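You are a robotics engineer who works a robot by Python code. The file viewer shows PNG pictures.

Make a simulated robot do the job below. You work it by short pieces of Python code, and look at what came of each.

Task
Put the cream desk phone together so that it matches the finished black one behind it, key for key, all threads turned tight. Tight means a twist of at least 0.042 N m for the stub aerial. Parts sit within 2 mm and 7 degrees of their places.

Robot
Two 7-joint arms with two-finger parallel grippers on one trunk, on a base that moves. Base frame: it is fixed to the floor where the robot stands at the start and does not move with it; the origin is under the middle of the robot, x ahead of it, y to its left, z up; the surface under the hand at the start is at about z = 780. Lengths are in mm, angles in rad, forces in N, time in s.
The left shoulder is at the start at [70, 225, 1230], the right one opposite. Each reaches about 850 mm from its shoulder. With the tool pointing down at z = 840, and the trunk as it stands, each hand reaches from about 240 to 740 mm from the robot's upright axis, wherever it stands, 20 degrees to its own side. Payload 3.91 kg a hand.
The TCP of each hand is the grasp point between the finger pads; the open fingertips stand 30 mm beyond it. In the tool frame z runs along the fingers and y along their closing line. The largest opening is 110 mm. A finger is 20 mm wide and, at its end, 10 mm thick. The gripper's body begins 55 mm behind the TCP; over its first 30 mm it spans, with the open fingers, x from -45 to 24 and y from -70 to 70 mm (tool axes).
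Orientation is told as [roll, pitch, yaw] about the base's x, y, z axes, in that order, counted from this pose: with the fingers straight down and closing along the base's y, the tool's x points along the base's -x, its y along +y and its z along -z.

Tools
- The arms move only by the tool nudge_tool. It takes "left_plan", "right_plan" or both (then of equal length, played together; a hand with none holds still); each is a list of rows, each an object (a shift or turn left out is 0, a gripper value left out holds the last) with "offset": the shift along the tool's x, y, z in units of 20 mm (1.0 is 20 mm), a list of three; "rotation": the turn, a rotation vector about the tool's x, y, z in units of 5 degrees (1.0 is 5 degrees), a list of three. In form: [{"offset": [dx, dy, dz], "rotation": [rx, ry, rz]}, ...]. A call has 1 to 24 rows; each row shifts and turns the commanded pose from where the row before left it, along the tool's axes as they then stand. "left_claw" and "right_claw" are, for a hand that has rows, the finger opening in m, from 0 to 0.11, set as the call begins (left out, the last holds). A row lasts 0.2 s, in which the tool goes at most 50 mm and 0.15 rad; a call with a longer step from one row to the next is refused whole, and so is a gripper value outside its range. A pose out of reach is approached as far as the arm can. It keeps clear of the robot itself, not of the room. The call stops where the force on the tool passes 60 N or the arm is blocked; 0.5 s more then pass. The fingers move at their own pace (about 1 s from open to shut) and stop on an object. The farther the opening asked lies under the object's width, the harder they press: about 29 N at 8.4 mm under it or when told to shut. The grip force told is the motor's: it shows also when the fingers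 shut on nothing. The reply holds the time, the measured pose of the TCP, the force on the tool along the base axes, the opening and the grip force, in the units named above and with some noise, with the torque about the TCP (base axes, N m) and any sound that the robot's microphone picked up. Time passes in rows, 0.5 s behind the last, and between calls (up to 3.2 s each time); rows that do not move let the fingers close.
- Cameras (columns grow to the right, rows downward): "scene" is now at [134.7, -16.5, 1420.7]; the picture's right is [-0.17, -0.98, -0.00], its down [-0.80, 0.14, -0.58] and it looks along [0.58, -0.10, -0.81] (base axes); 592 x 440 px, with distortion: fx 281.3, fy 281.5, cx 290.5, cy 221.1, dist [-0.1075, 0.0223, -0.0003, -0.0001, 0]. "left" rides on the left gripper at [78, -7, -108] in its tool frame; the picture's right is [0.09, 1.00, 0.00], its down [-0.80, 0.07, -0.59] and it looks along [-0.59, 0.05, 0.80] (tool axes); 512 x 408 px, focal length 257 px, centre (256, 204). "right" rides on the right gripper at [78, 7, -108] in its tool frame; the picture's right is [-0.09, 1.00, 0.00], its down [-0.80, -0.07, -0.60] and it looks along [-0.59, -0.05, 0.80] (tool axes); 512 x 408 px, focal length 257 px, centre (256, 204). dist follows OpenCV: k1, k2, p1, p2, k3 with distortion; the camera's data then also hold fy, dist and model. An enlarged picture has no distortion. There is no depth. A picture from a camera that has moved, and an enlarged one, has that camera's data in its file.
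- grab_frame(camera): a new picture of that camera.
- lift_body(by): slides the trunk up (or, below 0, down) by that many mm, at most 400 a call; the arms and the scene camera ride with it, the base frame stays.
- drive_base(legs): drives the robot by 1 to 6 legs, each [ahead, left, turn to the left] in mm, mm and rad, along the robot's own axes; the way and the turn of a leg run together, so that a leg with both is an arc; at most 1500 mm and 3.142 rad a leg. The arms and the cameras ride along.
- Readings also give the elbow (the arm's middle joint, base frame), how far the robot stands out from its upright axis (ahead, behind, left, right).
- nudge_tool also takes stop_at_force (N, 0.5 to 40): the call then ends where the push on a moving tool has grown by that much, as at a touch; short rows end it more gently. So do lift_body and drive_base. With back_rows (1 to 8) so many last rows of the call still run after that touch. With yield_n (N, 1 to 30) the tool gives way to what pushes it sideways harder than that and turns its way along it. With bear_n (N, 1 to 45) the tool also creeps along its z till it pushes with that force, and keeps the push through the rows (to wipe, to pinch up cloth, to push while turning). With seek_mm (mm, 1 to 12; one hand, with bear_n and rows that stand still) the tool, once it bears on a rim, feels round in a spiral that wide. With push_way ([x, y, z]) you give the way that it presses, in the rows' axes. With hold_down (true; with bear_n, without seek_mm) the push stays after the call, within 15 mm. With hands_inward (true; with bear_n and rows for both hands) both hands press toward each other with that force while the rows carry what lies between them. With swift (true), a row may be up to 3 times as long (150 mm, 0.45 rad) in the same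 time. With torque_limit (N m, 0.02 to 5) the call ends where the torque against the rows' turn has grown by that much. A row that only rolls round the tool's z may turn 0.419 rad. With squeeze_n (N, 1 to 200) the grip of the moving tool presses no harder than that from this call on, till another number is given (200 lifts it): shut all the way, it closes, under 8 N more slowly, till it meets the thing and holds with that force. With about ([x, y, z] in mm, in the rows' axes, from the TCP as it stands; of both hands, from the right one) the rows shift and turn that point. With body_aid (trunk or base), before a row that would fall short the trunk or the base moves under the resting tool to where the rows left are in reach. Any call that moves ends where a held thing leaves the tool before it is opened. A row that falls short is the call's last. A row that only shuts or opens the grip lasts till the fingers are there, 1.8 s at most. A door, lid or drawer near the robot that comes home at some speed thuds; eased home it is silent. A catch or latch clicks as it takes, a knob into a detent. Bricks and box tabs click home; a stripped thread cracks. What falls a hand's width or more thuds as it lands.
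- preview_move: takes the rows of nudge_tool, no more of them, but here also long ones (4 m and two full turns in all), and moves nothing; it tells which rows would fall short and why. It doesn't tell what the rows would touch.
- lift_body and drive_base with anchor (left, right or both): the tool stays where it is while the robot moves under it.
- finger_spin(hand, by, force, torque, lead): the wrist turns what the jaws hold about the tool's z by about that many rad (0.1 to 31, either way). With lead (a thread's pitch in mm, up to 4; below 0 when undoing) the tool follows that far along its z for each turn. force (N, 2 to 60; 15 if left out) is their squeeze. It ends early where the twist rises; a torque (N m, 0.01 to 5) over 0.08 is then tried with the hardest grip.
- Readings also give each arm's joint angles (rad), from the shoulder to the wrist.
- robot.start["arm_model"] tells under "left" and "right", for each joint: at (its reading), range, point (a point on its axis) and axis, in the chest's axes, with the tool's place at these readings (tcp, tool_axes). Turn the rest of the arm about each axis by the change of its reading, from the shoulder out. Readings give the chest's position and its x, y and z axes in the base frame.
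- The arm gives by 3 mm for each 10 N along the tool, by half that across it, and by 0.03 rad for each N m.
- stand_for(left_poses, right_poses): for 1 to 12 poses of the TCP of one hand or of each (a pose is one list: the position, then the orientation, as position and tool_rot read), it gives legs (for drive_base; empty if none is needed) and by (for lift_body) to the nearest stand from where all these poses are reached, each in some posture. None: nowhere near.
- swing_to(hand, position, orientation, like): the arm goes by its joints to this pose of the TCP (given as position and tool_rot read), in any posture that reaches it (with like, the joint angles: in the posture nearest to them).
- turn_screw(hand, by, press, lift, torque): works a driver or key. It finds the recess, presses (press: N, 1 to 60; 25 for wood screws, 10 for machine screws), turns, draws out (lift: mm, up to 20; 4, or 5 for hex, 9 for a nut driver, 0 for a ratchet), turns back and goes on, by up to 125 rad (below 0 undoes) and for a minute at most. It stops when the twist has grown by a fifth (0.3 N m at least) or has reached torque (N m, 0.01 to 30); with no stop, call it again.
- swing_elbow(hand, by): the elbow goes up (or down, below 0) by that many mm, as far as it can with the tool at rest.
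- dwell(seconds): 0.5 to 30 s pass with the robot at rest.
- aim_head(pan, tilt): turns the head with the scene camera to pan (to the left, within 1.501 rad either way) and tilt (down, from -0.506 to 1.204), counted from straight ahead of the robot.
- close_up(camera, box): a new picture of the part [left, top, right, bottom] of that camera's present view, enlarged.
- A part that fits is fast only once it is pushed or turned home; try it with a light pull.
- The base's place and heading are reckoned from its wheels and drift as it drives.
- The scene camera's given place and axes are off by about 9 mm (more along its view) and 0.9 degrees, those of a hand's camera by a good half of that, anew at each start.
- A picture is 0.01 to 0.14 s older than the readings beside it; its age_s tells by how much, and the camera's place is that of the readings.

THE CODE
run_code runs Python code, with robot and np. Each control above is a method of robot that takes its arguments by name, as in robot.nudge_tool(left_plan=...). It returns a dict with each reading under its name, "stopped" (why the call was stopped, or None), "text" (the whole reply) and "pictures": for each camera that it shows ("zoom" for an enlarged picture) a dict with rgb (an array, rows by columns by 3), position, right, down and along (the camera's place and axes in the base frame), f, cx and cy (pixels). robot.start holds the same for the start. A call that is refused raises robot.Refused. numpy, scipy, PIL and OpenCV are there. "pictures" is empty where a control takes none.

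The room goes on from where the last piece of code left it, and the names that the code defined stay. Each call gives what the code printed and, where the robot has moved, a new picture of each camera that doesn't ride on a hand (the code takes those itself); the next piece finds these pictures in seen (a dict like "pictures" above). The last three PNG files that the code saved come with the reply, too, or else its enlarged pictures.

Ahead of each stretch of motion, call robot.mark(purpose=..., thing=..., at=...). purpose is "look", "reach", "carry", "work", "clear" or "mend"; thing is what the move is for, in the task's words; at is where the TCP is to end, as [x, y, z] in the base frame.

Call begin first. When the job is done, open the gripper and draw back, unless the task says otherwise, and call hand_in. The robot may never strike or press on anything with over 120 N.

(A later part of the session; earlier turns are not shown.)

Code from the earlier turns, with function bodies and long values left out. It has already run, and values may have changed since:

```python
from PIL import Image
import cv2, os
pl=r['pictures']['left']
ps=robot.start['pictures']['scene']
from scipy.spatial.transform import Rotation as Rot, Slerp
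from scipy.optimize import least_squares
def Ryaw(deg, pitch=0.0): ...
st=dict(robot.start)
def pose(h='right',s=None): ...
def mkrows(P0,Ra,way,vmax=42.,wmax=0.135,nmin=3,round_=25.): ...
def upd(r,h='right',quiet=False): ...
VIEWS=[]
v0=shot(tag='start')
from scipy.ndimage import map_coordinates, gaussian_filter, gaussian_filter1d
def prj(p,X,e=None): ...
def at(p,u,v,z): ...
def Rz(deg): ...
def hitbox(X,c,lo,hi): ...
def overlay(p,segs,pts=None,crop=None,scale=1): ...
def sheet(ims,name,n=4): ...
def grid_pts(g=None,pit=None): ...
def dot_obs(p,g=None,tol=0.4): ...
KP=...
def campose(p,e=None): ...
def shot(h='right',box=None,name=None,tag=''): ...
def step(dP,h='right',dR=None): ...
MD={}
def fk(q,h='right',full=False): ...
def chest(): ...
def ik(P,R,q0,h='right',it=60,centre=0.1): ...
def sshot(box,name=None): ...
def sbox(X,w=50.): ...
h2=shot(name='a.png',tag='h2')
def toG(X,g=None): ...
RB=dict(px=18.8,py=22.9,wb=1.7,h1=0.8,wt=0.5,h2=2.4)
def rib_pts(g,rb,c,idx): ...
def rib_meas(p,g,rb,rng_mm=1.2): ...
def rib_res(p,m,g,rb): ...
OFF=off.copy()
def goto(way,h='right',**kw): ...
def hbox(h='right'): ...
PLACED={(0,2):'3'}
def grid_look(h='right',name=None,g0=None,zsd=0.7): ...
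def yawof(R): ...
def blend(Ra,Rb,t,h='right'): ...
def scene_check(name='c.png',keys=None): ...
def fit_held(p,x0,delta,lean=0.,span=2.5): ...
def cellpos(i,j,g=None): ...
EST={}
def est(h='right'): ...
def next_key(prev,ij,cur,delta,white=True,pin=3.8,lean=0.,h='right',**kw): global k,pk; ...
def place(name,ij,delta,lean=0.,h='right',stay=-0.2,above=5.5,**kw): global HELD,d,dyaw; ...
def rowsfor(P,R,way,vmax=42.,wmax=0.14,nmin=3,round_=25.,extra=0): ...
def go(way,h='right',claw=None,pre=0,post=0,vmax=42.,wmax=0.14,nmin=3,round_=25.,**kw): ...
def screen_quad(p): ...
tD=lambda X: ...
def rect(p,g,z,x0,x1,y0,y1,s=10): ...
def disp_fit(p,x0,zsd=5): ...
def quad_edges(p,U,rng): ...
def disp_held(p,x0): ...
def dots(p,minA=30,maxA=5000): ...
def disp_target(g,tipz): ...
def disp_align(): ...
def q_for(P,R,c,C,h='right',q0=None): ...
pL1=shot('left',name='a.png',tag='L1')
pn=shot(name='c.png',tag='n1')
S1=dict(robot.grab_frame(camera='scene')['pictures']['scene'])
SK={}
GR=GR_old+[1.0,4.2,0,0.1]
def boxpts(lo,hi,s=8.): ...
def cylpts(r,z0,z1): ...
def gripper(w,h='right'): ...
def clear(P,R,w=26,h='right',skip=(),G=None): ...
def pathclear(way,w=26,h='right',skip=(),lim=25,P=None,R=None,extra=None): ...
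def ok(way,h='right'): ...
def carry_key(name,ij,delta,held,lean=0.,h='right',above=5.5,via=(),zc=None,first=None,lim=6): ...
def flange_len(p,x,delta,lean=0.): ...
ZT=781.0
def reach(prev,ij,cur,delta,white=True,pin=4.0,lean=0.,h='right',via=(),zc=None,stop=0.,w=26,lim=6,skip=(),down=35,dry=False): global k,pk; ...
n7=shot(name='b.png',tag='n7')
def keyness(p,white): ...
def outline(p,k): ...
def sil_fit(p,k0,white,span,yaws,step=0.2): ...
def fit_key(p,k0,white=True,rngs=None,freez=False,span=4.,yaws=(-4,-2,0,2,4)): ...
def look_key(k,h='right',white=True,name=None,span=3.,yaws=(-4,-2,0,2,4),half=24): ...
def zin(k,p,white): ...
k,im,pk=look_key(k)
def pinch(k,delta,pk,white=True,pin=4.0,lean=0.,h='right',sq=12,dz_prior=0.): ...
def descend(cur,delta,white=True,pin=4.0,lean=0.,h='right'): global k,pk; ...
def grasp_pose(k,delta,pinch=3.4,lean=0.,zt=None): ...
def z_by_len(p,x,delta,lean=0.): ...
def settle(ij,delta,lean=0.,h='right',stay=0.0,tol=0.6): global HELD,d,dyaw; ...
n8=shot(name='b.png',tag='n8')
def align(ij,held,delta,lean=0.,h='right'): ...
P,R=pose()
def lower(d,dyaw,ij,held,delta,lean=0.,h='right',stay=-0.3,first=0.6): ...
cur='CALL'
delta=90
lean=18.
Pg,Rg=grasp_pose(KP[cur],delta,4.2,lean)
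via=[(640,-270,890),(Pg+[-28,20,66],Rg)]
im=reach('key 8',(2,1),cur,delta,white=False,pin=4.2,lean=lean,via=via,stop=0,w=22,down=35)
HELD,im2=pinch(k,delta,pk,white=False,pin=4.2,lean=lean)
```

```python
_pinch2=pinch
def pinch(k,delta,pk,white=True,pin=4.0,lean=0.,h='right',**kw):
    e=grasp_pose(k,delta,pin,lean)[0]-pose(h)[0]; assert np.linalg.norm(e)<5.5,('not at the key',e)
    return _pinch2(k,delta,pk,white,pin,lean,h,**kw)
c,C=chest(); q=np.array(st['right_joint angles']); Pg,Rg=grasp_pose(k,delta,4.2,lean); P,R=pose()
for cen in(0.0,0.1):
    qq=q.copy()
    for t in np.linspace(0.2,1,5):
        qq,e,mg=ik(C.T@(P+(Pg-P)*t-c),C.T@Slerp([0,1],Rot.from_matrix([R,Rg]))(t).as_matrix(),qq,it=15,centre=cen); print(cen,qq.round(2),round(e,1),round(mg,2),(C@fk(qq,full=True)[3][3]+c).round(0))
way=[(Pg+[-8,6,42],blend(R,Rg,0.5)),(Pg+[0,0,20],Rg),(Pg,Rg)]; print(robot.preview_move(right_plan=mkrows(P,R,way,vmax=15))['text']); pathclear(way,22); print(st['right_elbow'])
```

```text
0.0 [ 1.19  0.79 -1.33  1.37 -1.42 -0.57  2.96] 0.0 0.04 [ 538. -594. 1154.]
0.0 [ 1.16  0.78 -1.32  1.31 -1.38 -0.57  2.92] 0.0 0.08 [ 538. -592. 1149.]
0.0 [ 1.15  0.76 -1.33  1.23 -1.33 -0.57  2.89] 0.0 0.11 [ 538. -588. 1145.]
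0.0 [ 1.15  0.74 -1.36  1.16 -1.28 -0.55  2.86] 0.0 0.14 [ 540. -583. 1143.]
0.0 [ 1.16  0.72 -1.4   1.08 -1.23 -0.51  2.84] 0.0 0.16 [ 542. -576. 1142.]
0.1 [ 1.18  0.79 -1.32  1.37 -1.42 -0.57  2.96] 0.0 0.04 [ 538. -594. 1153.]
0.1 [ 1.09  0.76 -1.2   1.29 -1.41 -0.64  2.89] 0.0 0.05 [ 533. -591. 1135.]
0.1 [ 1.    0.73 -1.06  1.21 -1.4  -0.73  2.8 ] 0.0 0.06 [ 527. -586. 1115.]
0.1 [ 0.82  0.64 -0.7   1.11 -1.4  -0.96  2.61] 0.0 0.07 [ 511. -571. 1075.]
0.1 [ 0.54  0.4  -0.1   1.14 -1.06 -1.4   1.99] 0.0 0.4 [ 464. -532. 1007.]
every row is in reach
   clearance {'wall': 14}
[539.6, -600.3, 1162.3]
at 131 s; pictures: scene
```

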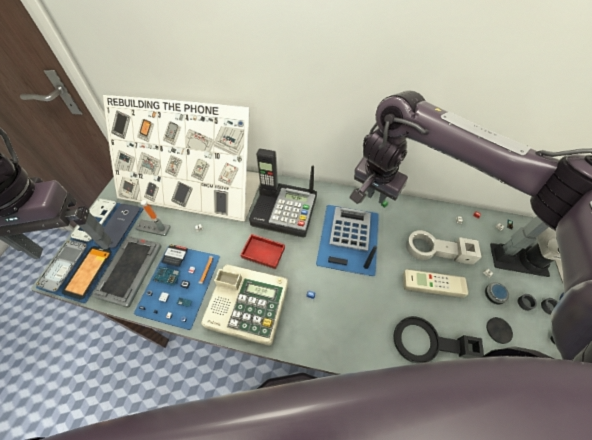

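```python
robot.mark(purpose='reach',thing='key CALL',at=Pg.tolist())
way=[(Pg+[-8,6,42],blend(R,Rg,0.5)),(Pg+[0,0,20],Rg),(Pg+[0,0,1],Rg)]
goto(way,vmax=18)
k,im,pk=look_key(k,white=False,span=4); KP[cur]=k
HELD,im2=pinch(k,delta,pk,white=False,pin=4.2,lean=lean); sheet([im,im2],'a.png')
```

```text
t 133.0 right [811.1, -437.9, 818.1] [  0.   -18.05 -37.99] w 21.8 grip 0.1 F [0.0, 0.6, -0.5] q [ 1.18  0.74 -1.44  1.12 -1.24 -0.5   2.88] STOP: None
    ["right joints allow a turn about the tool's z of: [0.175, -6.283]"]
   err [ 1.14 -2.73 -0.32]
   key [ 812.69 -437.78  781.   -127.31] moved [ 0.68 -0.99 -0.    0.93] res 0.112 n 44
   length says table at 780.02 correct [-0.18  1.44 -1.12] w 11.8 grip 11.7 za,zb -36.42 -36.1 t 134.1
   held [ 9.02  0.   35.23] tilt,twist [1.6 0.3] res 0.013 10
   along sight: by length -1.78 by side shift 0.35 -> held [ 9.27  0.   34.72]
at 134 s; pictures: scene, a.png
```

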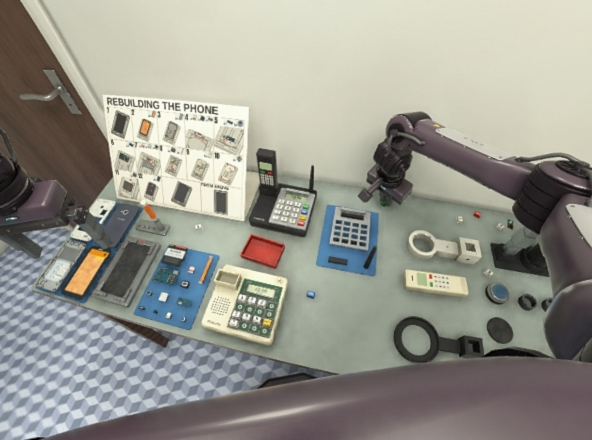

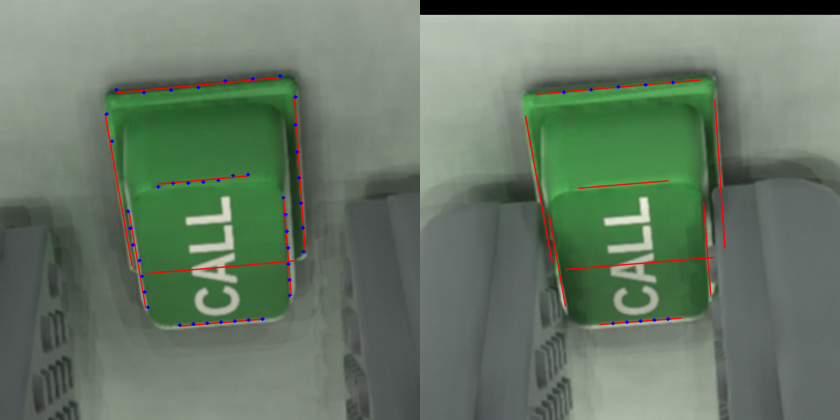

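```python
SPP=8.; REF={}
def patch(p,g,c,hx,hy):
    xs=c[0]+np.arange(round(hx*SPP),-round(hx*SPP)-1,-1)/SPP; ys=c[1]+np.arange(round(hy*SPP),-round(hy*SPP)-1,-1)/SPP; X,Y=np.meshgrid(xs,ys,indexing='ij')
    U=prj(p,np.stack([X,Y,0*X+c[2]],-1)@Rz(g[3]).T+g[:3]).astype(np.float32); im=np.asarray(p['rgb']).astype(np.float32).mean(2)
    inside=(U[...,0].min()>-3) and (U[...,1].min()>-3) and (U[...,0].max()<im.shape[1]+2) and (U[...,1].max()<im.shape[0]+2)
    a=np.log(cv2.remap(im,U[...,0],U[...,1],cv2.INTER_CUBIC,borderMode=cv2.BORDER_REPLICATE).clip(1)+10); return gaussian_filter(a,1.6).astype(np.float32),inside
def marks():
    L={('k',)+ij:(toG(cellpos(*ij))+[0,0,9.0],4.9,6.6) for ij in PLACED}
    L['d1']=(np.array([55.4,10,4.7]),6.5,8.); L['d2']=(np.array([55.4,-11,4.7]),6.5,8.); L['d3']=(np.array([55.4,-29.5,4.7]),10.5,4.); L['d4']=(np.array([55.4,27.5,4.7]),10.5,4.)
    L['s1']=(np.array([14.,66,0]),7,7); L['s2']=(np.array([-10.,66,0]),7,7); L['f1']=(np.array([-37.,66,0]),6,8); L['f2']=(np.array([-37.,84,0]),6,8)
    return L
def lm_obs(p,g,hidden=None,rng=3.,thr=0.7):
    out=[]
    for n,(c,hx,hy,T) in REF.items():
        W=lambda X:np.array(X)@Rz(g[3]).T+g[:3]
        if hidden is not None and hidden(W([c+[a*hx,b*hy,0.3] for a in(-.8,.8) for b in(-.8,.8)]+[c+[0,0,.3]])).any(): continue
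        if not patch(p,g,c,hx,hy)[1]: continue
        A,_=patch(p,g,c,hx+rng,hy+rng); M=cv2.matchTemplate(A,T,cv2.TM_CCOEFF_NORMED); i,j=np.unravel_index(M.argmax(),M.shape)
        if M[i,j]<thr or i in(0,M.shape[0]-1) or j in(0,M.shape[1]-1): continue
        sub=lambda a,b,c_:0.5*(a-c_)/(a-2*b+c_); di=i+sub(*M[i-1:i+2,j])-(M.shape[0]-1)/2; dj=j+sub(*M[i,j-1:j+2])-(M.shape[1]-1)/2
        out.append((n,c,prj(p,W(c-np.array([di,dj,0])/SPP)),M[i,j]))
    return out
def make_ref():
    p=sshot(sbox(GR[:3]+[14,22,0],84)); g=GR.copy(); p2=sshot(sbox(GR[:3]+[0,0,3],50))
    d=dot_obs(p2,g); lm=lm_obs(p2,g,rng=4.) if REF else []
    def f(x):
        gg=np.r_[x[:2],GR[2:]]; return np.concatenate([(prj(p2,grid_pts(gg)[d[:,0].astype(int)])-d[:,1:]).ravel()]+[prj(p2,c@Rz(gg[3]).T+gg[:3])-u for n,c,u,_ in lm])
    s=least_squares(f,GR[:2],loss='soft_l1'); g[:2]=s.x; print('   ref',g.round(2),len(d),len(lm),np.abs(s.fun).max().round(1))
    for n,(c,hx,hy) in marks().items():
        if n in REF: continue
        T,ins=patch(p2,g,c,hx,hy)
        if not ins: T,ins=patch(p,g,c,hx,hy)
        if ins: REF[n]=(c,hx,hy,T)
    return g,p2
def grid_look(h='right',name=None,g0=None,zsd=1.0,p=None,held=True):
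    g=np.array(GR if g0 is None else g0,float); gz=g[2]
    if p is None:
        p0={'hand':h}; p0['TP'],p0['TR']=pose(h); q=dict(p0,f=257.,cx=256.,cy=204.)
        U=prj(q,np.array([cellpos(i,j,g) for i in(-2.1,3.6) for j in(-.6,3.6)])); lo=np.maximum(U.min(0),[0,0]); hi=np.minimum(U.max(0),[512,250]); p=shot(h,box=[lo[0],lo[1],hi[0],hi[1]],tag='grid',name=name)
    d=dot_obs(p,g); c=campose(p)[0]; w=p['width']
    def hid0(X):
        Xt=(X-p['TP'])@p['TR']; cl=(c-p['TP'])@p['TR']; o=hitbox(Xt,cl,(-50,-75,-90),(26,75,-52))
        for s in(1,-1): o|=hitbox(Xt,cl,(-11.5,min(s*(w/2-1),s*(w/2+11)),-60),(11.5,max(s*(w/2-1),s*(w/2+11)),31))|hitbox(Xt,cl,(-13,min(s*(w/2-1),s*(w/2+18)),-60),(13,max(s*(w/2-1),s*(w/2+18)),12))
        if held: o|=hitbox(Xt,cl,HELD-[11,w/2+2,11],HELD+[11,w/2+2,3])
        return o
    def hidden(X):
        o=hid0(X); Xg=toG(X,g); cg=toG(c,g)
        for (i,j) in PLACED:
            m=toG(cellpos(i,j,g),g); o|=hitbox(Xg,cg,m+[-8.2,-10.2,-2],m+[8.2,10.2,2])|hitbox(Xg,cg,m+[-6.6,-8.6,0],m+[6.6,8.6,9.4])
        return o
    if len(d):
        Gd=grid_pts(g)[d[:,0].astype(int)]; hid=np.zeros(len(d),bool)
        for o in([4,0,0],[-4,0,0],[0,4,0],[0,-4,0]): hid|=hidden(Gd+o)
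        d=d[~hid]
    sc=p['f']/((g[:3]-c)@campose(p)[1][:,2]); gr=lambda x: np.r_[x[:3]+Rz(x[3])@OFF,x[3]]
    for it,rg in enumerate((None,0.8,0.5)):
        lm=lm_obs(p,g,hid0,rng=4. if it==0 else 1.)
        m=None
        if rg: m=rib_meas(p,gr(g),RB,rg); keep=~hidden(rib_pts(gr(g),RB,c,m[0])[0]); m=tuple(a[keep] for a in m)
        def f(x): return np.concatenate([((prj(p,grid_pts(x)[d[:,0].astype(int)])-d[:,1:])/sc/0.06).ravel(),[] if m is None or len(m[0])==0 else rib_res(p,m,gr(x),RB)/0.2,[(x[2]-gz)/zsd,(x[3]-GR[3])/0.3]]+[(prj(p,cc@Rz(x[3]).T+x[:3])-u)/sc/0.12 for n,cc,u,_ in lm])
        s=least_squares(f,g,loss='soft_l1'); g=s.x
    sd=np.sqrt(np.diag(np.linalg.inv(s.jac.T@s.jac))); rl=s.fun[len(s.fun)-2*len(lm):]*0.12
    print('   grid',g.round(2),'vs',(g-GR).round(2),'sd',sd.round(2),'dots',len(d),'ribs',len(m[0]),'marks',len(lm),'mark res',np.round(np.abs(rl).mean() if len(lm) else 0,2))
    im=overlay(p,[],np.vstack([prj(p,rib_pts(gr(g),RB,c,m[0])[0]).reshape(-1,2),prj(p,grid_pts(g)[d[:,0].astype(int)]).reshape(-1,2),np.array([u for _,_,u,_ in lm]).reshape(-1,2)]))
    return g,im
gref,pref=make_ref(); print(list(REF))
Image.fromarray(np.hstack([cv2.resize((255*(T-T.min())/np.ptp(T)).astype(np.uint8),(110,110)) for _,_,_,T in REF.values()])).save('b.png')
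GV=[p for p in VIEWS if p['tag']=='grid']; ims=[]
for p in GV[-5:]:
    g,im=grid_look(p=p); ims.append(cv2.resize(im,(400,320)))
sheet(ims,'a.png',3)
```

```text
ref [ 431.03 -138.84  810.     -4.58] 6 0 0.2
[('k', 0, 2), ('k', 0, 0), ('k', 2, 3), ('k', 3, 0), ('k', 2, 2), ('k', 0, 1), ('k', 2, 0), ('k', 2, 1), 'd1', 'd2', 'd3', 'd4', 's1', 's2', 'f1', 'f2']
   grid [ 431.44 -137.87  810.14   -4.59] vs [-0.51  0.08  0.14 -0.01] sd [0.06 0.08 0.15 0.06] dots 3 ribs 35 marks 1 mark res 0.16
   grid [ 432.24 -138.47  809.1    -4.53] vs [ 0.29 -0.52 -0.9   0.05] sd [0.07 0.06 0.18 0.07] dots 3 ribs 49 marks 6 mark res 0.19
   grid [ 431.61 -138.    809.66   -4.56] vs [-0.34 -0.05 -0.34  0.02] sd [0.06 0.05 0.13 0.05] dots 4 ribs 67 marks 6 mark res 0.19
   grid [ 432.59 -139.48  808.75   -4.59] vs [ 0.64 -1.53 -1.25 -0.01] sd [0.03 0.06 0.09 0.05] dots 7 ribs 31 marks 4 mark res 0.19
   grid [ 430.63 -139.18  809.38   -4.66] vs [-1.32 -1.23 -0.62 -0.08] sd [0.05 0.08 0.12 0.07] dots 4 ribs 13 marks 4 mark res 0.15
at 134 s; pictures: b.png, a.png
```

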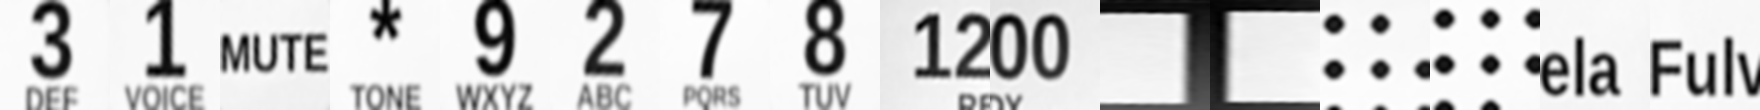

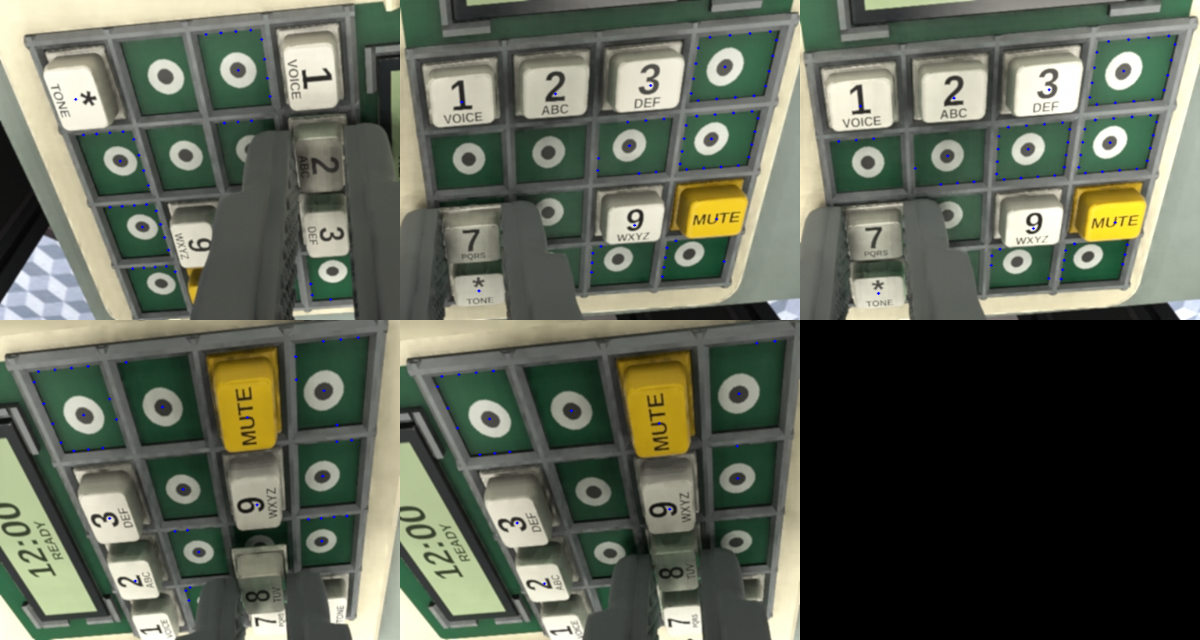

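```python
P,R=pose()
carry_key('key CALL',(0,3),delta,HELD,lean=lean,zc=880,first=[(P+[0,0,12],R),(P+[-30,20,62],Rz(16)@R)],via=[(660,-285)],above=7.)
d,dyaw,HELD=align((0,3),HELD,delta,lean); settle((0,3),delta,lean,stay=0.6)
```

```text
clearance {'wall': 14}
t 138.3 right [454.7, -176.8, 853.4] [ -0.06 -17.93  85.71] w 11.6 grip 12.5 F [-0.3, 0.5, 0.4] q [ 1.16  0.54 -1.61  2.07 -1.18 -0.52  1.78] STOP: None
    ["right joints allow a turn about the tool's z of: [1.396, -5.236]"]
   err [-1.95  0.17 -0.18]
   grid [ 431.55 -138.88  809.78   -4.58] vs [-0.4  -0.93 -0.22  0.  ] sd [0.06 0.17 0.17 0.06] dots 4 ribs 51 marks 5 mark res 0.16
   held [ 9.06  0.   34.78] tilt,twist [-4.29  0.1 ] res 0.02 10
   to seat [ 1.52 -1.17 -7.04] yaw -0.38 len shift [ 0.4  0.  -0.8]
   lowered [ 457.4 -178.   848.9] [-0.5, -0.7, -1.6] no touch 139.8
   grid [ 432.31 -139.38  810.51   -4.49] vs [ 0.36 -1.43  0.51  0.09] sd [0.08 0.23 0.21 0.08] dots 3 ribs 42 marks 3 mark res 0.18
   held [ 8.93  0.   34.83] tilt,twist [-0.35  0.23] res 0.012 10
   to seat [-0.37 -0.56 -1.8 ] yaw -0.42 len shift [ 0.4  0.  -0.8]
at 140 s; pictures: scene, a.png
```

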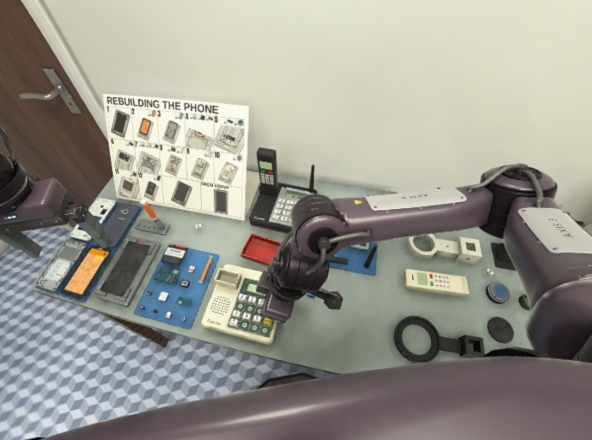

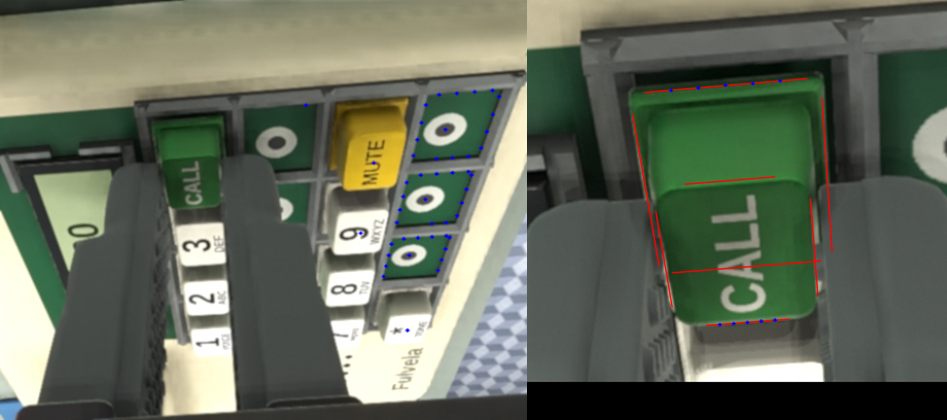

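```python
def ok(way,h='right'):
    R=pose(h)[1]; rows,sw=rowsfor(est(h),R,way)
    if len(rows)>24: rows=mkrows(est(h),R,way,vmax=120,wmax=0.4)
    t=robot.preview_move(**{h+'_plan':rows[:24]})['text']
    if 'every row is in reach' not in t: print('PREVIEW:',t); return False
    return True
def simq(way,h='right',q=None,P=None,R=None):
    c,C=chest(); q=np.array(st[h+'_joint angles']) if q is None else q
    if P is None: P,R=pose(h)
    P=P.copy(); worst=9; rg=MD[h]['rg']; mins=np.ones(7)*9
    for r_ in mkrows(P,R,way,vmax=30,wmax=0.12):
        P=P+R@np.array(r_['offset'])*20; R=R@Rot.from_rotvec(np.radians(np.array(r_['rotation'])*5)).as_matrix()
        q,e,mg=ik(C.T@(P-c),C.T@R,q,h,it=8,centre=0.0); mins=np.minimum(mins,np.minimum(q-rg[:,0],rg[:,1]-q))
    print('   joint margins',mins.round(2),'end',q.round(2)); return q
cur='END'; delta=180; lean=26.; KP[cur]=SK[cur]+[1.5,0.3,0,0.3]; KP[cur][2]=ZT; Pg,Rg=grasp_pose(KP[cur],delta,5.0,lean); P,R=pose()
via=[(np.array([665,-330,892.]),blend(R,Rg,0.3)),(Pg+[-34,26,60],blend(R,Rg,0.97))]
simq([(P+[0,0,25],R)]+via+[(Pg+[0,0,35],Rg),(Pg+[0,0,12],Rg)])
im=reach('key CALL',(0,3),cur,delta,white=False,pin=5.0,lean=lean,via=via,stop=12,w=25,down=22,lim=5)
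nE=shot(name='b.png',tag='nE'); sheet([im],'a.png'); scene_check()
```

```text
joint margins [1.75 0.96 0.96 0.4  0.26 1.5  0.69] end [ 1.04  1.29 -1.44  1.2  -0.82 -0.3   2.27]
   clearance {'wall': 7, 'stud': 24}
   at the grasp {'wall': 7}
t 145.5 right [810.3, -711.6, 828.3] [ -0.06 -25.78 -29.51] w 24.6 grip 0.0 F [0.1, -0.4, 0.2] q [ 1.    1.3  -1.4   1.21 -0.83 -0.31  2.26] STOP: None
    ["right joints allow a turn about the tool's z of: [0.698, -5.585]"]
   err [ 1.44 -2.85 -0.05]
   key [ 814.97 -713.19  781.    150.33] moved [ 0.14 -1.07 -0.   -0.22] res 0.083 n 45
    3 (0, 2) off [-0.09  0.33] 0.3 0.1
    key 1 (0, 0) off [0.18 0.11] 1.3 0.05
    key MUTE (2, 3) off [0.09 0.09] 0.4 0.08
    key * (3, 0) off [ 0.08 -0.04] 0.2 0.09
    key 9 (2, 2) off [0.12 0.02] 0.2 0.1
    key 2 (0, 1) off [0.23 0.04] 0.3 0.11
    key 7 (2, 0) off [0.06 0.35] 0.5 0.1
    key 8 (2, 1) off [0.18 0.03] 0.5 0.11
    key CALL (0, 3) off [0.5  0.02] 1.8 0.1
at 146 s; pictures: scene, b.png, a.png, c.png
```

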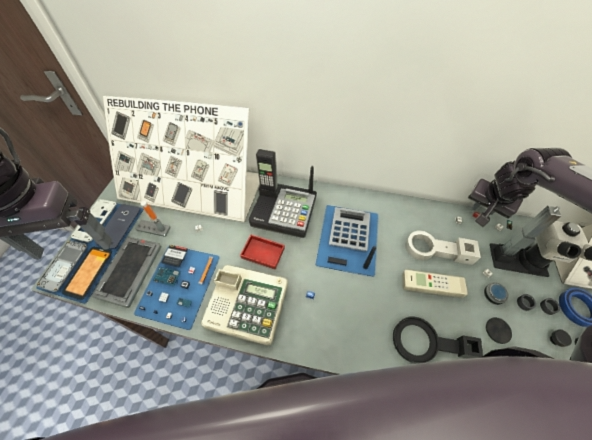

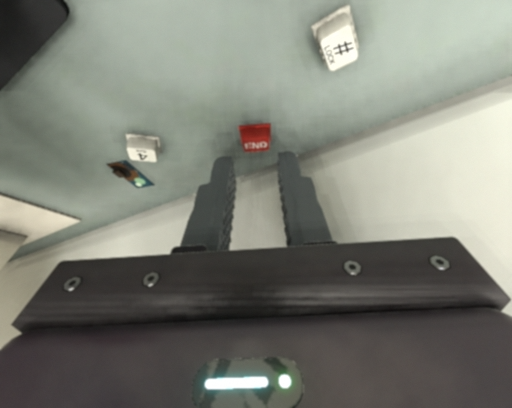

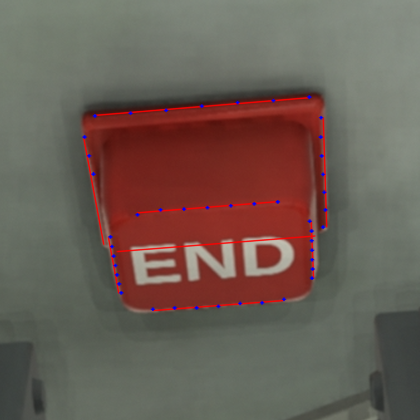

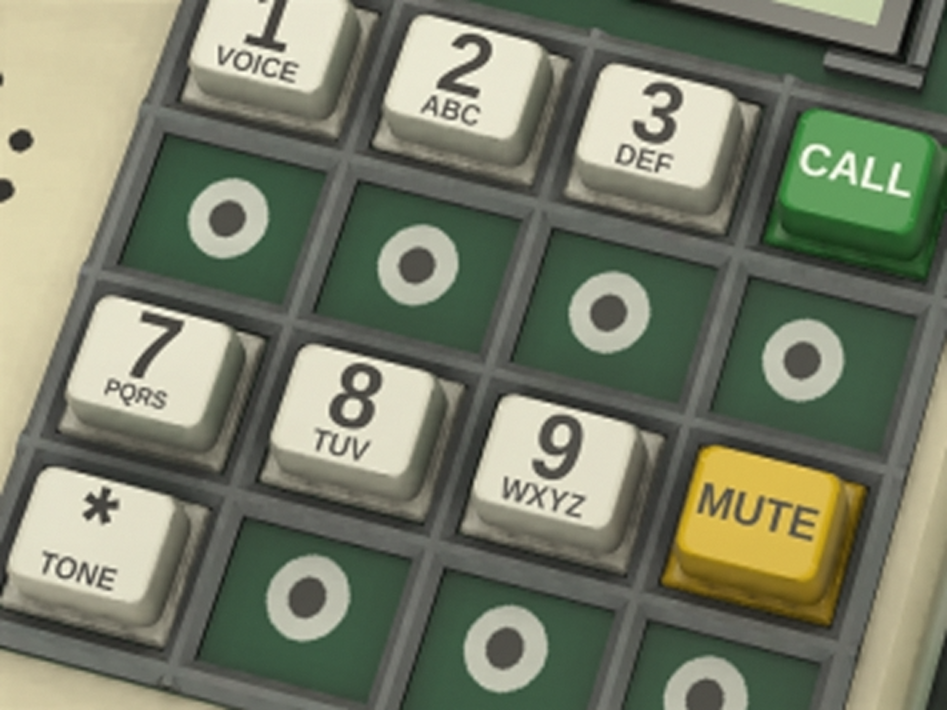

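```python
k4,im4,_=look_key(KP['4'],span=5); kh,imh,_=look_key(KP['#'],span=5); shot(box=[0,110,190,280],name='a.png',tag='nE'); nE2=shot(box=[0,0,130,110],tag='nE')
robot.mark(purpose='look',thing='key 6',at=pose()[0].tolist())
r=upd(robot.aim_head(pan=-1.15,tilt=0.85),quiet=True)
S2=dict(robot.grab_frame(camera='scene')['pictures']['scene']); S2['hand']='scene'
```

```text
key [ 781.66 -773.64  781.    -45.7 ] moved [ 0.18 -1.07  0.    0.38] res 0.146 n 43
   key [ 787.25 -654.41  781.     86.9 ] moved [-0.52 -0.93  0.    0.29] res 0.13 n 49
at 147 s; pictures: scene, a.png
```

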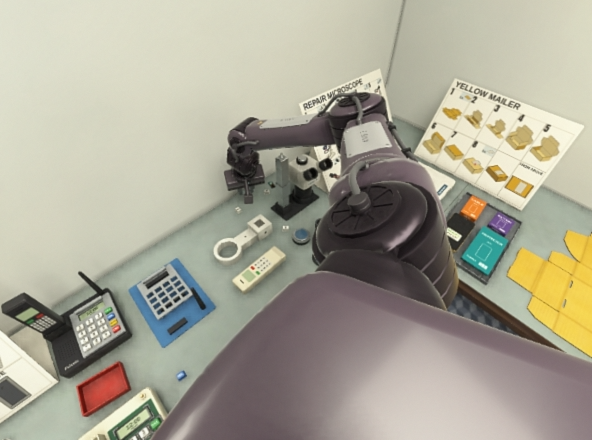

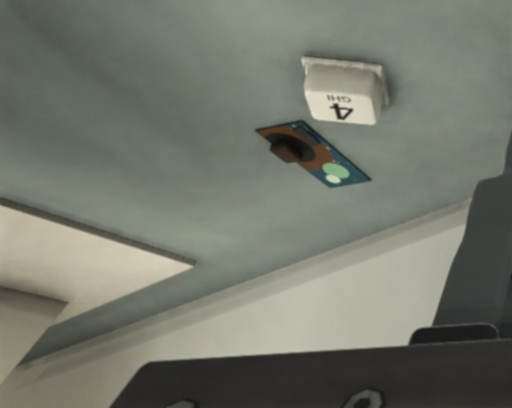

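```python
sshot([410,140,592,280],'a.png'); sshot([450,240,592,370],'b.png'); sshot([255,120,365,260],'c.png')
for uv_ in[(470,290),(590,365),(445,185),(520,205),(592,225),(390,120)]: print(uv_,at(S2,*uv_,781).round(0))
```

```text
(470, 290) [ 130. -880.  781.]
(590, 365) [-164. -884.  781.]
(445, 185) [  351. -1229.   781.]
(520, 205) [  110. -1322.   781.]
(592, 225) [ -112. -1405.   781.]
(390, 120) [  722. -1489.   781.]
at 147 s; pictures: a.png, b.png, c.png
```

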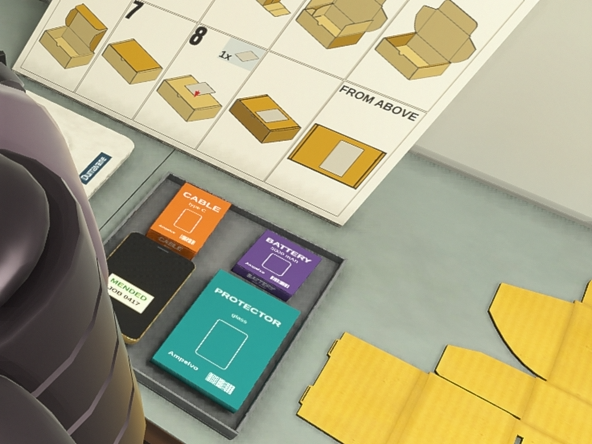

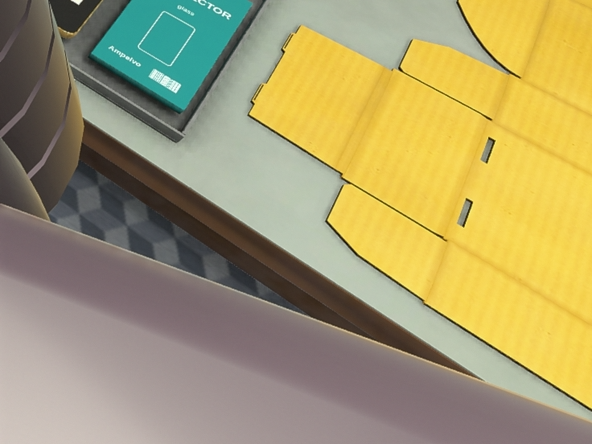

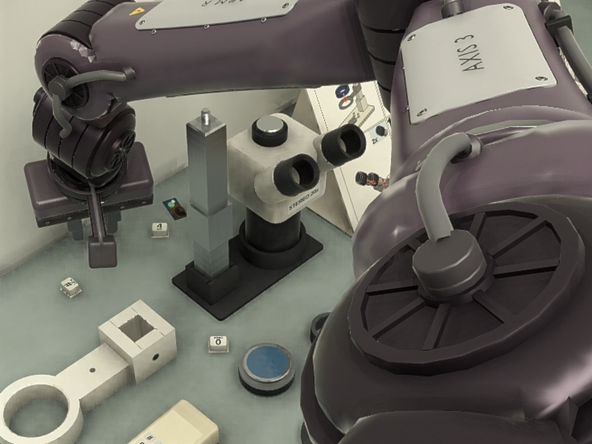

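```python
KP['4']=k4*0.5+0.5*KP['4']; KP['#']=kh*0.5+0.5*KP['#']
robot.mark(purpose='reach',thing='key END',at=grasp_pose(k,delta,5.0,lean)[0].tolist())
print('len',pose()[1]@z_by_len(pk,pose()[1].T@(k[:3]-pose()[0]),delta,lean))
Pg,Rg=grasp_pose(k,delta,5.0,lean); EST['right']=pose()[0]; goto([(Pg+[-0.5,0,0],Rg)],nmin=4,stop_at_force=5)
k,im,pk=look_key(k,white=False,span=4); KP[cur]=k
HELD,im2=pinch(k,delta,pk,white=False,pin=5.0,lean=lean); sheet([im,im2],'a.png')
```

```text
len [ 1.389 -0.88  -1.5  ]
t 148.3 right [807.2, -709.0, 817.9] [  0.06 -26.3  -29.74] w 24.6 grip 0.0 F [-0.3, 0.4, 0.7] q [ 0.98  1.29 -1.4   1.21 -0.78 -0.32  2.27] STOP: None
    ["right joints allow a turn about the tool's z of: [0.698, -5.585]"]
   err [-1.31  0.8   1.55]
   key [ 814.83 -713.45  781.    150.68] moved [-0.14 -0.26 -0.    0.35] res 0.086 n 45
   length says table at 780.76 correct [ 1.77 -1.17 -1.66] w 15.7 grip 10.9 za,zb -35.35 -34.1 t 149.7
   held [ 9.52 -0.   34.13] tilt,twist [-0.81  0.71] res 0.033 10
   along sight: by length -0.08 by side shift 0.57 -> held [ 9.49  0.   34.19]
at 150 s; pictures: scene, a.png
```

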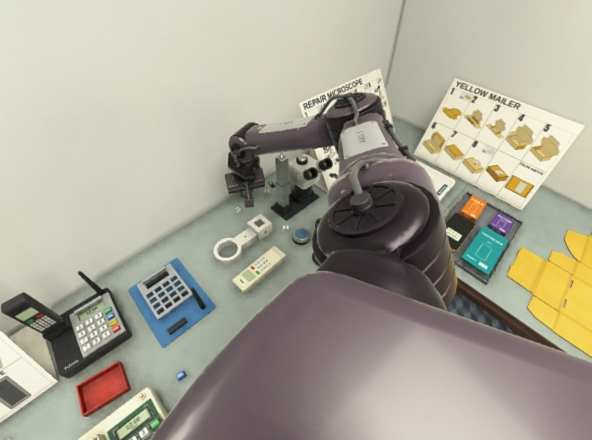

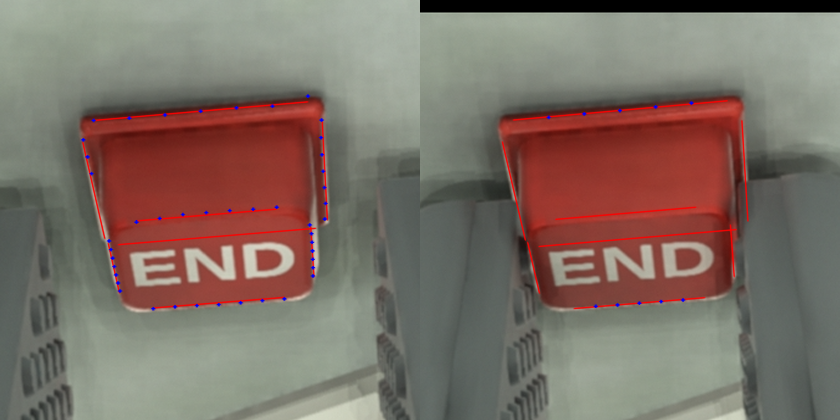

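```python
P,R=pose(); Rp=Ryaw(GR[3]+delta,-lean)
first=[(P+[-2,1,12],R),(P+[-36,28,62],blend(R,Rp,0.03))]; via=[(np.array([665,-470,935.]),blend(R,Rp,0.35)),(np.array([540,-290,915.]),blend(R,Rp,0.72))]
seat=cellpos(3,3)-Rp@HELD; simq(first+via+[(seat+[0,0,28],Rp),(seat+[0,0,7],Rp)])
carry_key('key END',(3,3),delta,HELD,lean=lean,first=first,via=via,above=7.,lim=5)
d,dyaw,HELD=align((3,3),HELD,delta,lean)
```

```text
joint margins [1.62 0.72 0.83 0.38 0.2  1.67 0.72] end [ 1.3   0.32 -1.73  1.76 -1.25  0.14  0.26]
   clearance {'wall': 10, 'column': 25, 'aerial': 8}
t 155.6 right [405.5, -170.1, 848.7] [ -0.06 -25.78 175.15] w 15.7 grip 11.1 F [0.2, 0.6, 0.2] q [ 1.35  0.32 -1.78  1.79 -1.2   0.16  0.3 ] STOP: None
    ["right joints allow a turn about the tool's z of: [2.793, -3.665]"]
   err [-1.08  0.94 -3.89]
   grid [ 431.98 -137.38  809.57   -4.77] vs [ 0.03  0.57 -0.43 -0.19] sd [0.12 0.07 0.1  0.07] dots 2 ribs 28 marks 11 mark res 0.1
   held [ 9.48  0.   34.19] tilt,twist [-1.54  0.18] res 0.014 10
   to seat [ 0.87 -0.32 -3.52] yaw -0.08 len shift [ 0.9  0.1 -1.9]
at 156 s; pictures: scene, a.png
```

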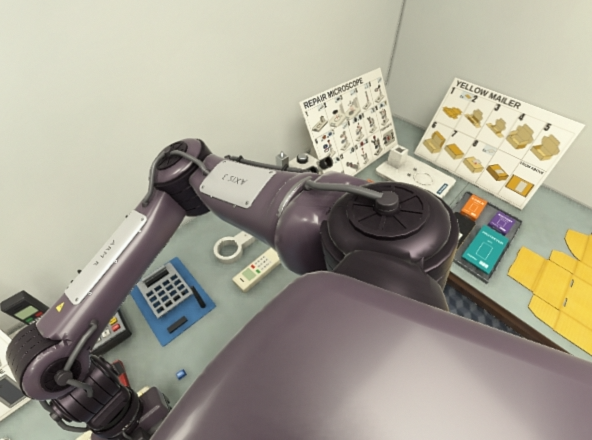

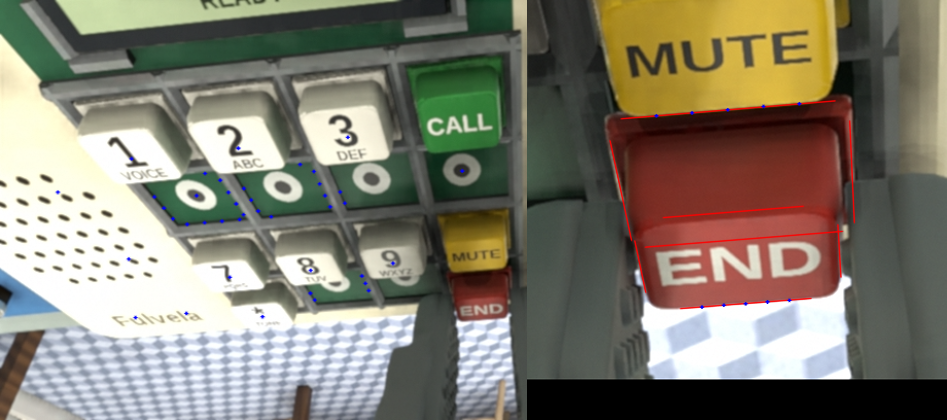

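```python
settle((3,3),delta,lean)
sshot([335,135,470,215],'b.png'); sshot([385,150,465,210],'c.png')
```

```text
lowered [ 407.1 -171.4  847.6] [-0.7, 0.2, 0.6] no touch 156.8
   grid [ 432.38 -138.36  810.87   -4.77] vs [ 0.43 -0.41  0.87 -0.19] sd [0.1  0.09 0.12 0.05] dots 0 ribs 25 marks 11 mark res 0.06
   held [ 9.42 -0.   34.22] tilt,twist [-4.47 -0.05] res 0.016 8
   to seat [-0.29  0.07 -1.12] yaw 0.05 len shift [-1.5 -0.1  3.1]
at 157 s; pictures: scene, a.png, b.png, c.png
```

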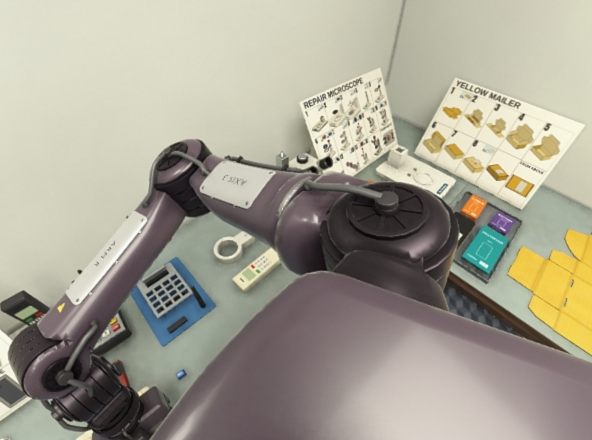

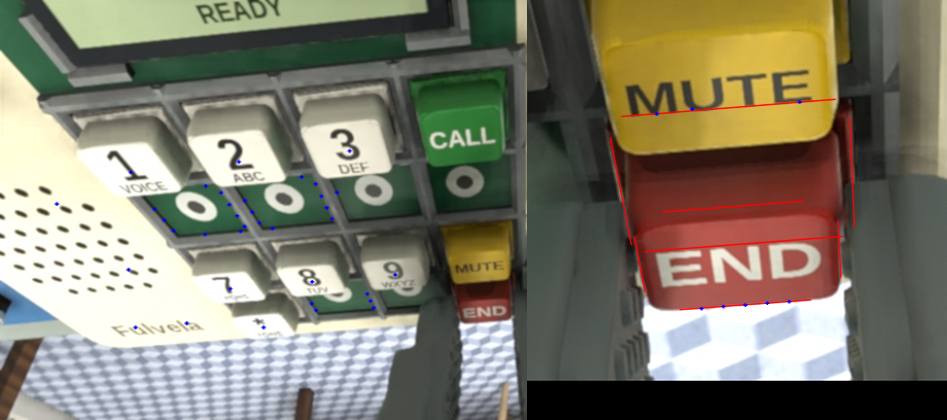

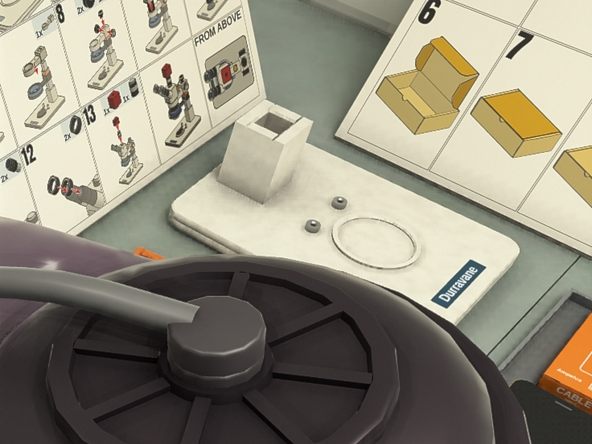

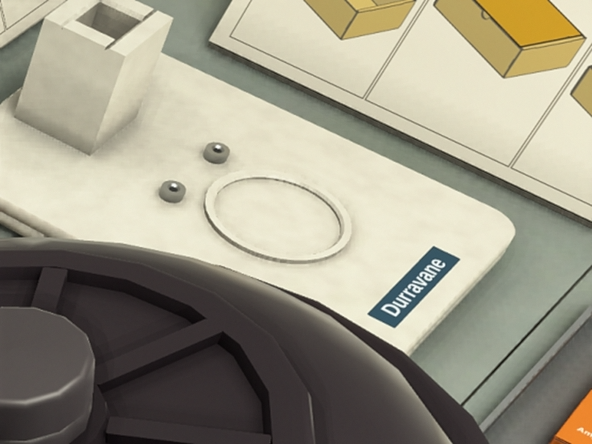

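```python
robot.mark(purpose='look',thing='key 6',at=pose()[0].tolist())
r=upd(robot.aim_head(pan=-1.5,tilt=0.7),quiet=True)
S3=dict(robot.grab_frame(camera='scene')['pictures']['scene']); S3['hand']='scene'
sshot([330,170,592,366],'a.png'); sshot([230,170,400,300],'b.png')
```

```text
at 158 s; pictures: scene, a.png, b.png
```

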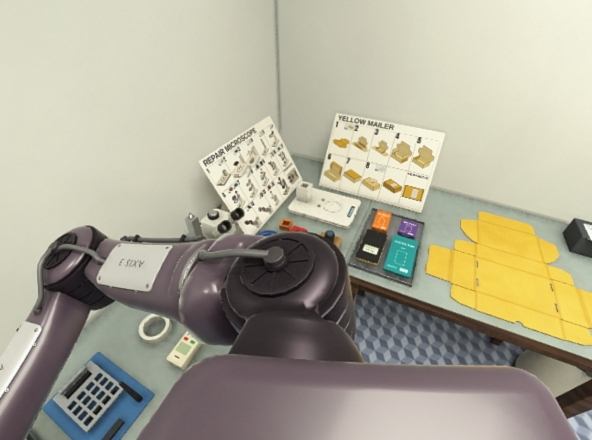

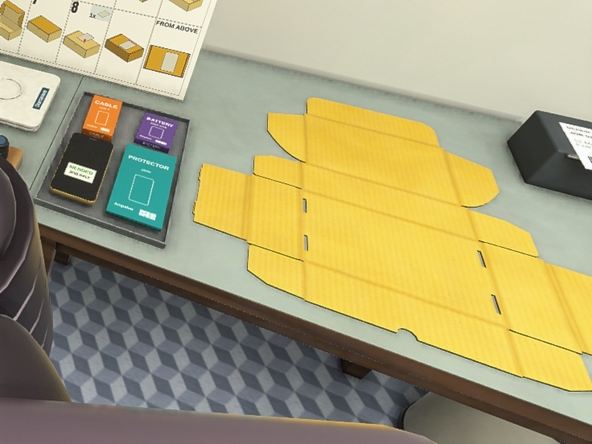

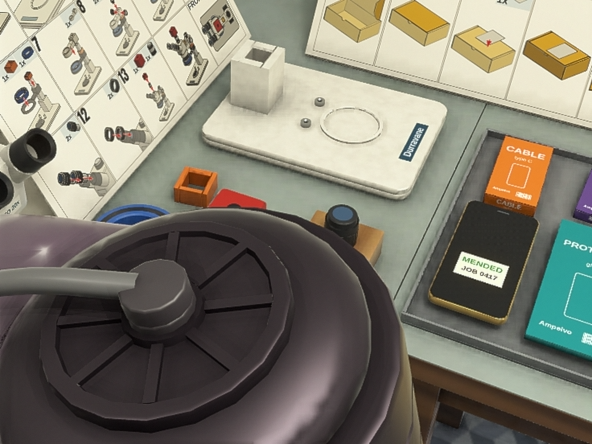

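```python
def ortho(p,x0=280,x1=920,y0=-1250,y1=480,s=0.8,z=783):
    xs=np.arange(x1,x0,-1/s); ys=np.arange(y1,y0,-1/s); X,Y=np.meshgrid(xs,ys,indexing='ij'); W=np.stack([X,Y,0*X+z],-1); c,Rc=campose(p); dep=(W-c)@Rc
    U=prj(p,W).astype(np.float32); bad=(dep[...,2]<=0)|(np.hypot(dep[...,0],dep[...,1])/np.abs(dep[...,2])>1.7); U[bad]=-10
    return cv2.remap(np.asarray(p['rgb']).astype(np.uint8),U[...,0],U[...,1],cv2.INTER_LINEAR)
Image.fromarray(np.vstack([ortho(ps),ortho(S1)])).save('a.png')
def masked(p):
    q=dict(p); im=np.asarray(p['rgb']).copy(); im[238:]=0; q['rgb']=im; return q
A=[ortho(masked(p)) for p in (v0,h2,n7,nE,n8,pn,pL1,pl)]
M=np.zeros_like(A[0])
for a_ in A[::-1]: m=a_.sum(2)>0; M[m]=a_[m]
Image.fromarray(np.vstack([M,ortho(masked(nE))])).save('b.png')
```

```text
at 158 s; pictures: a.png, b.png
```

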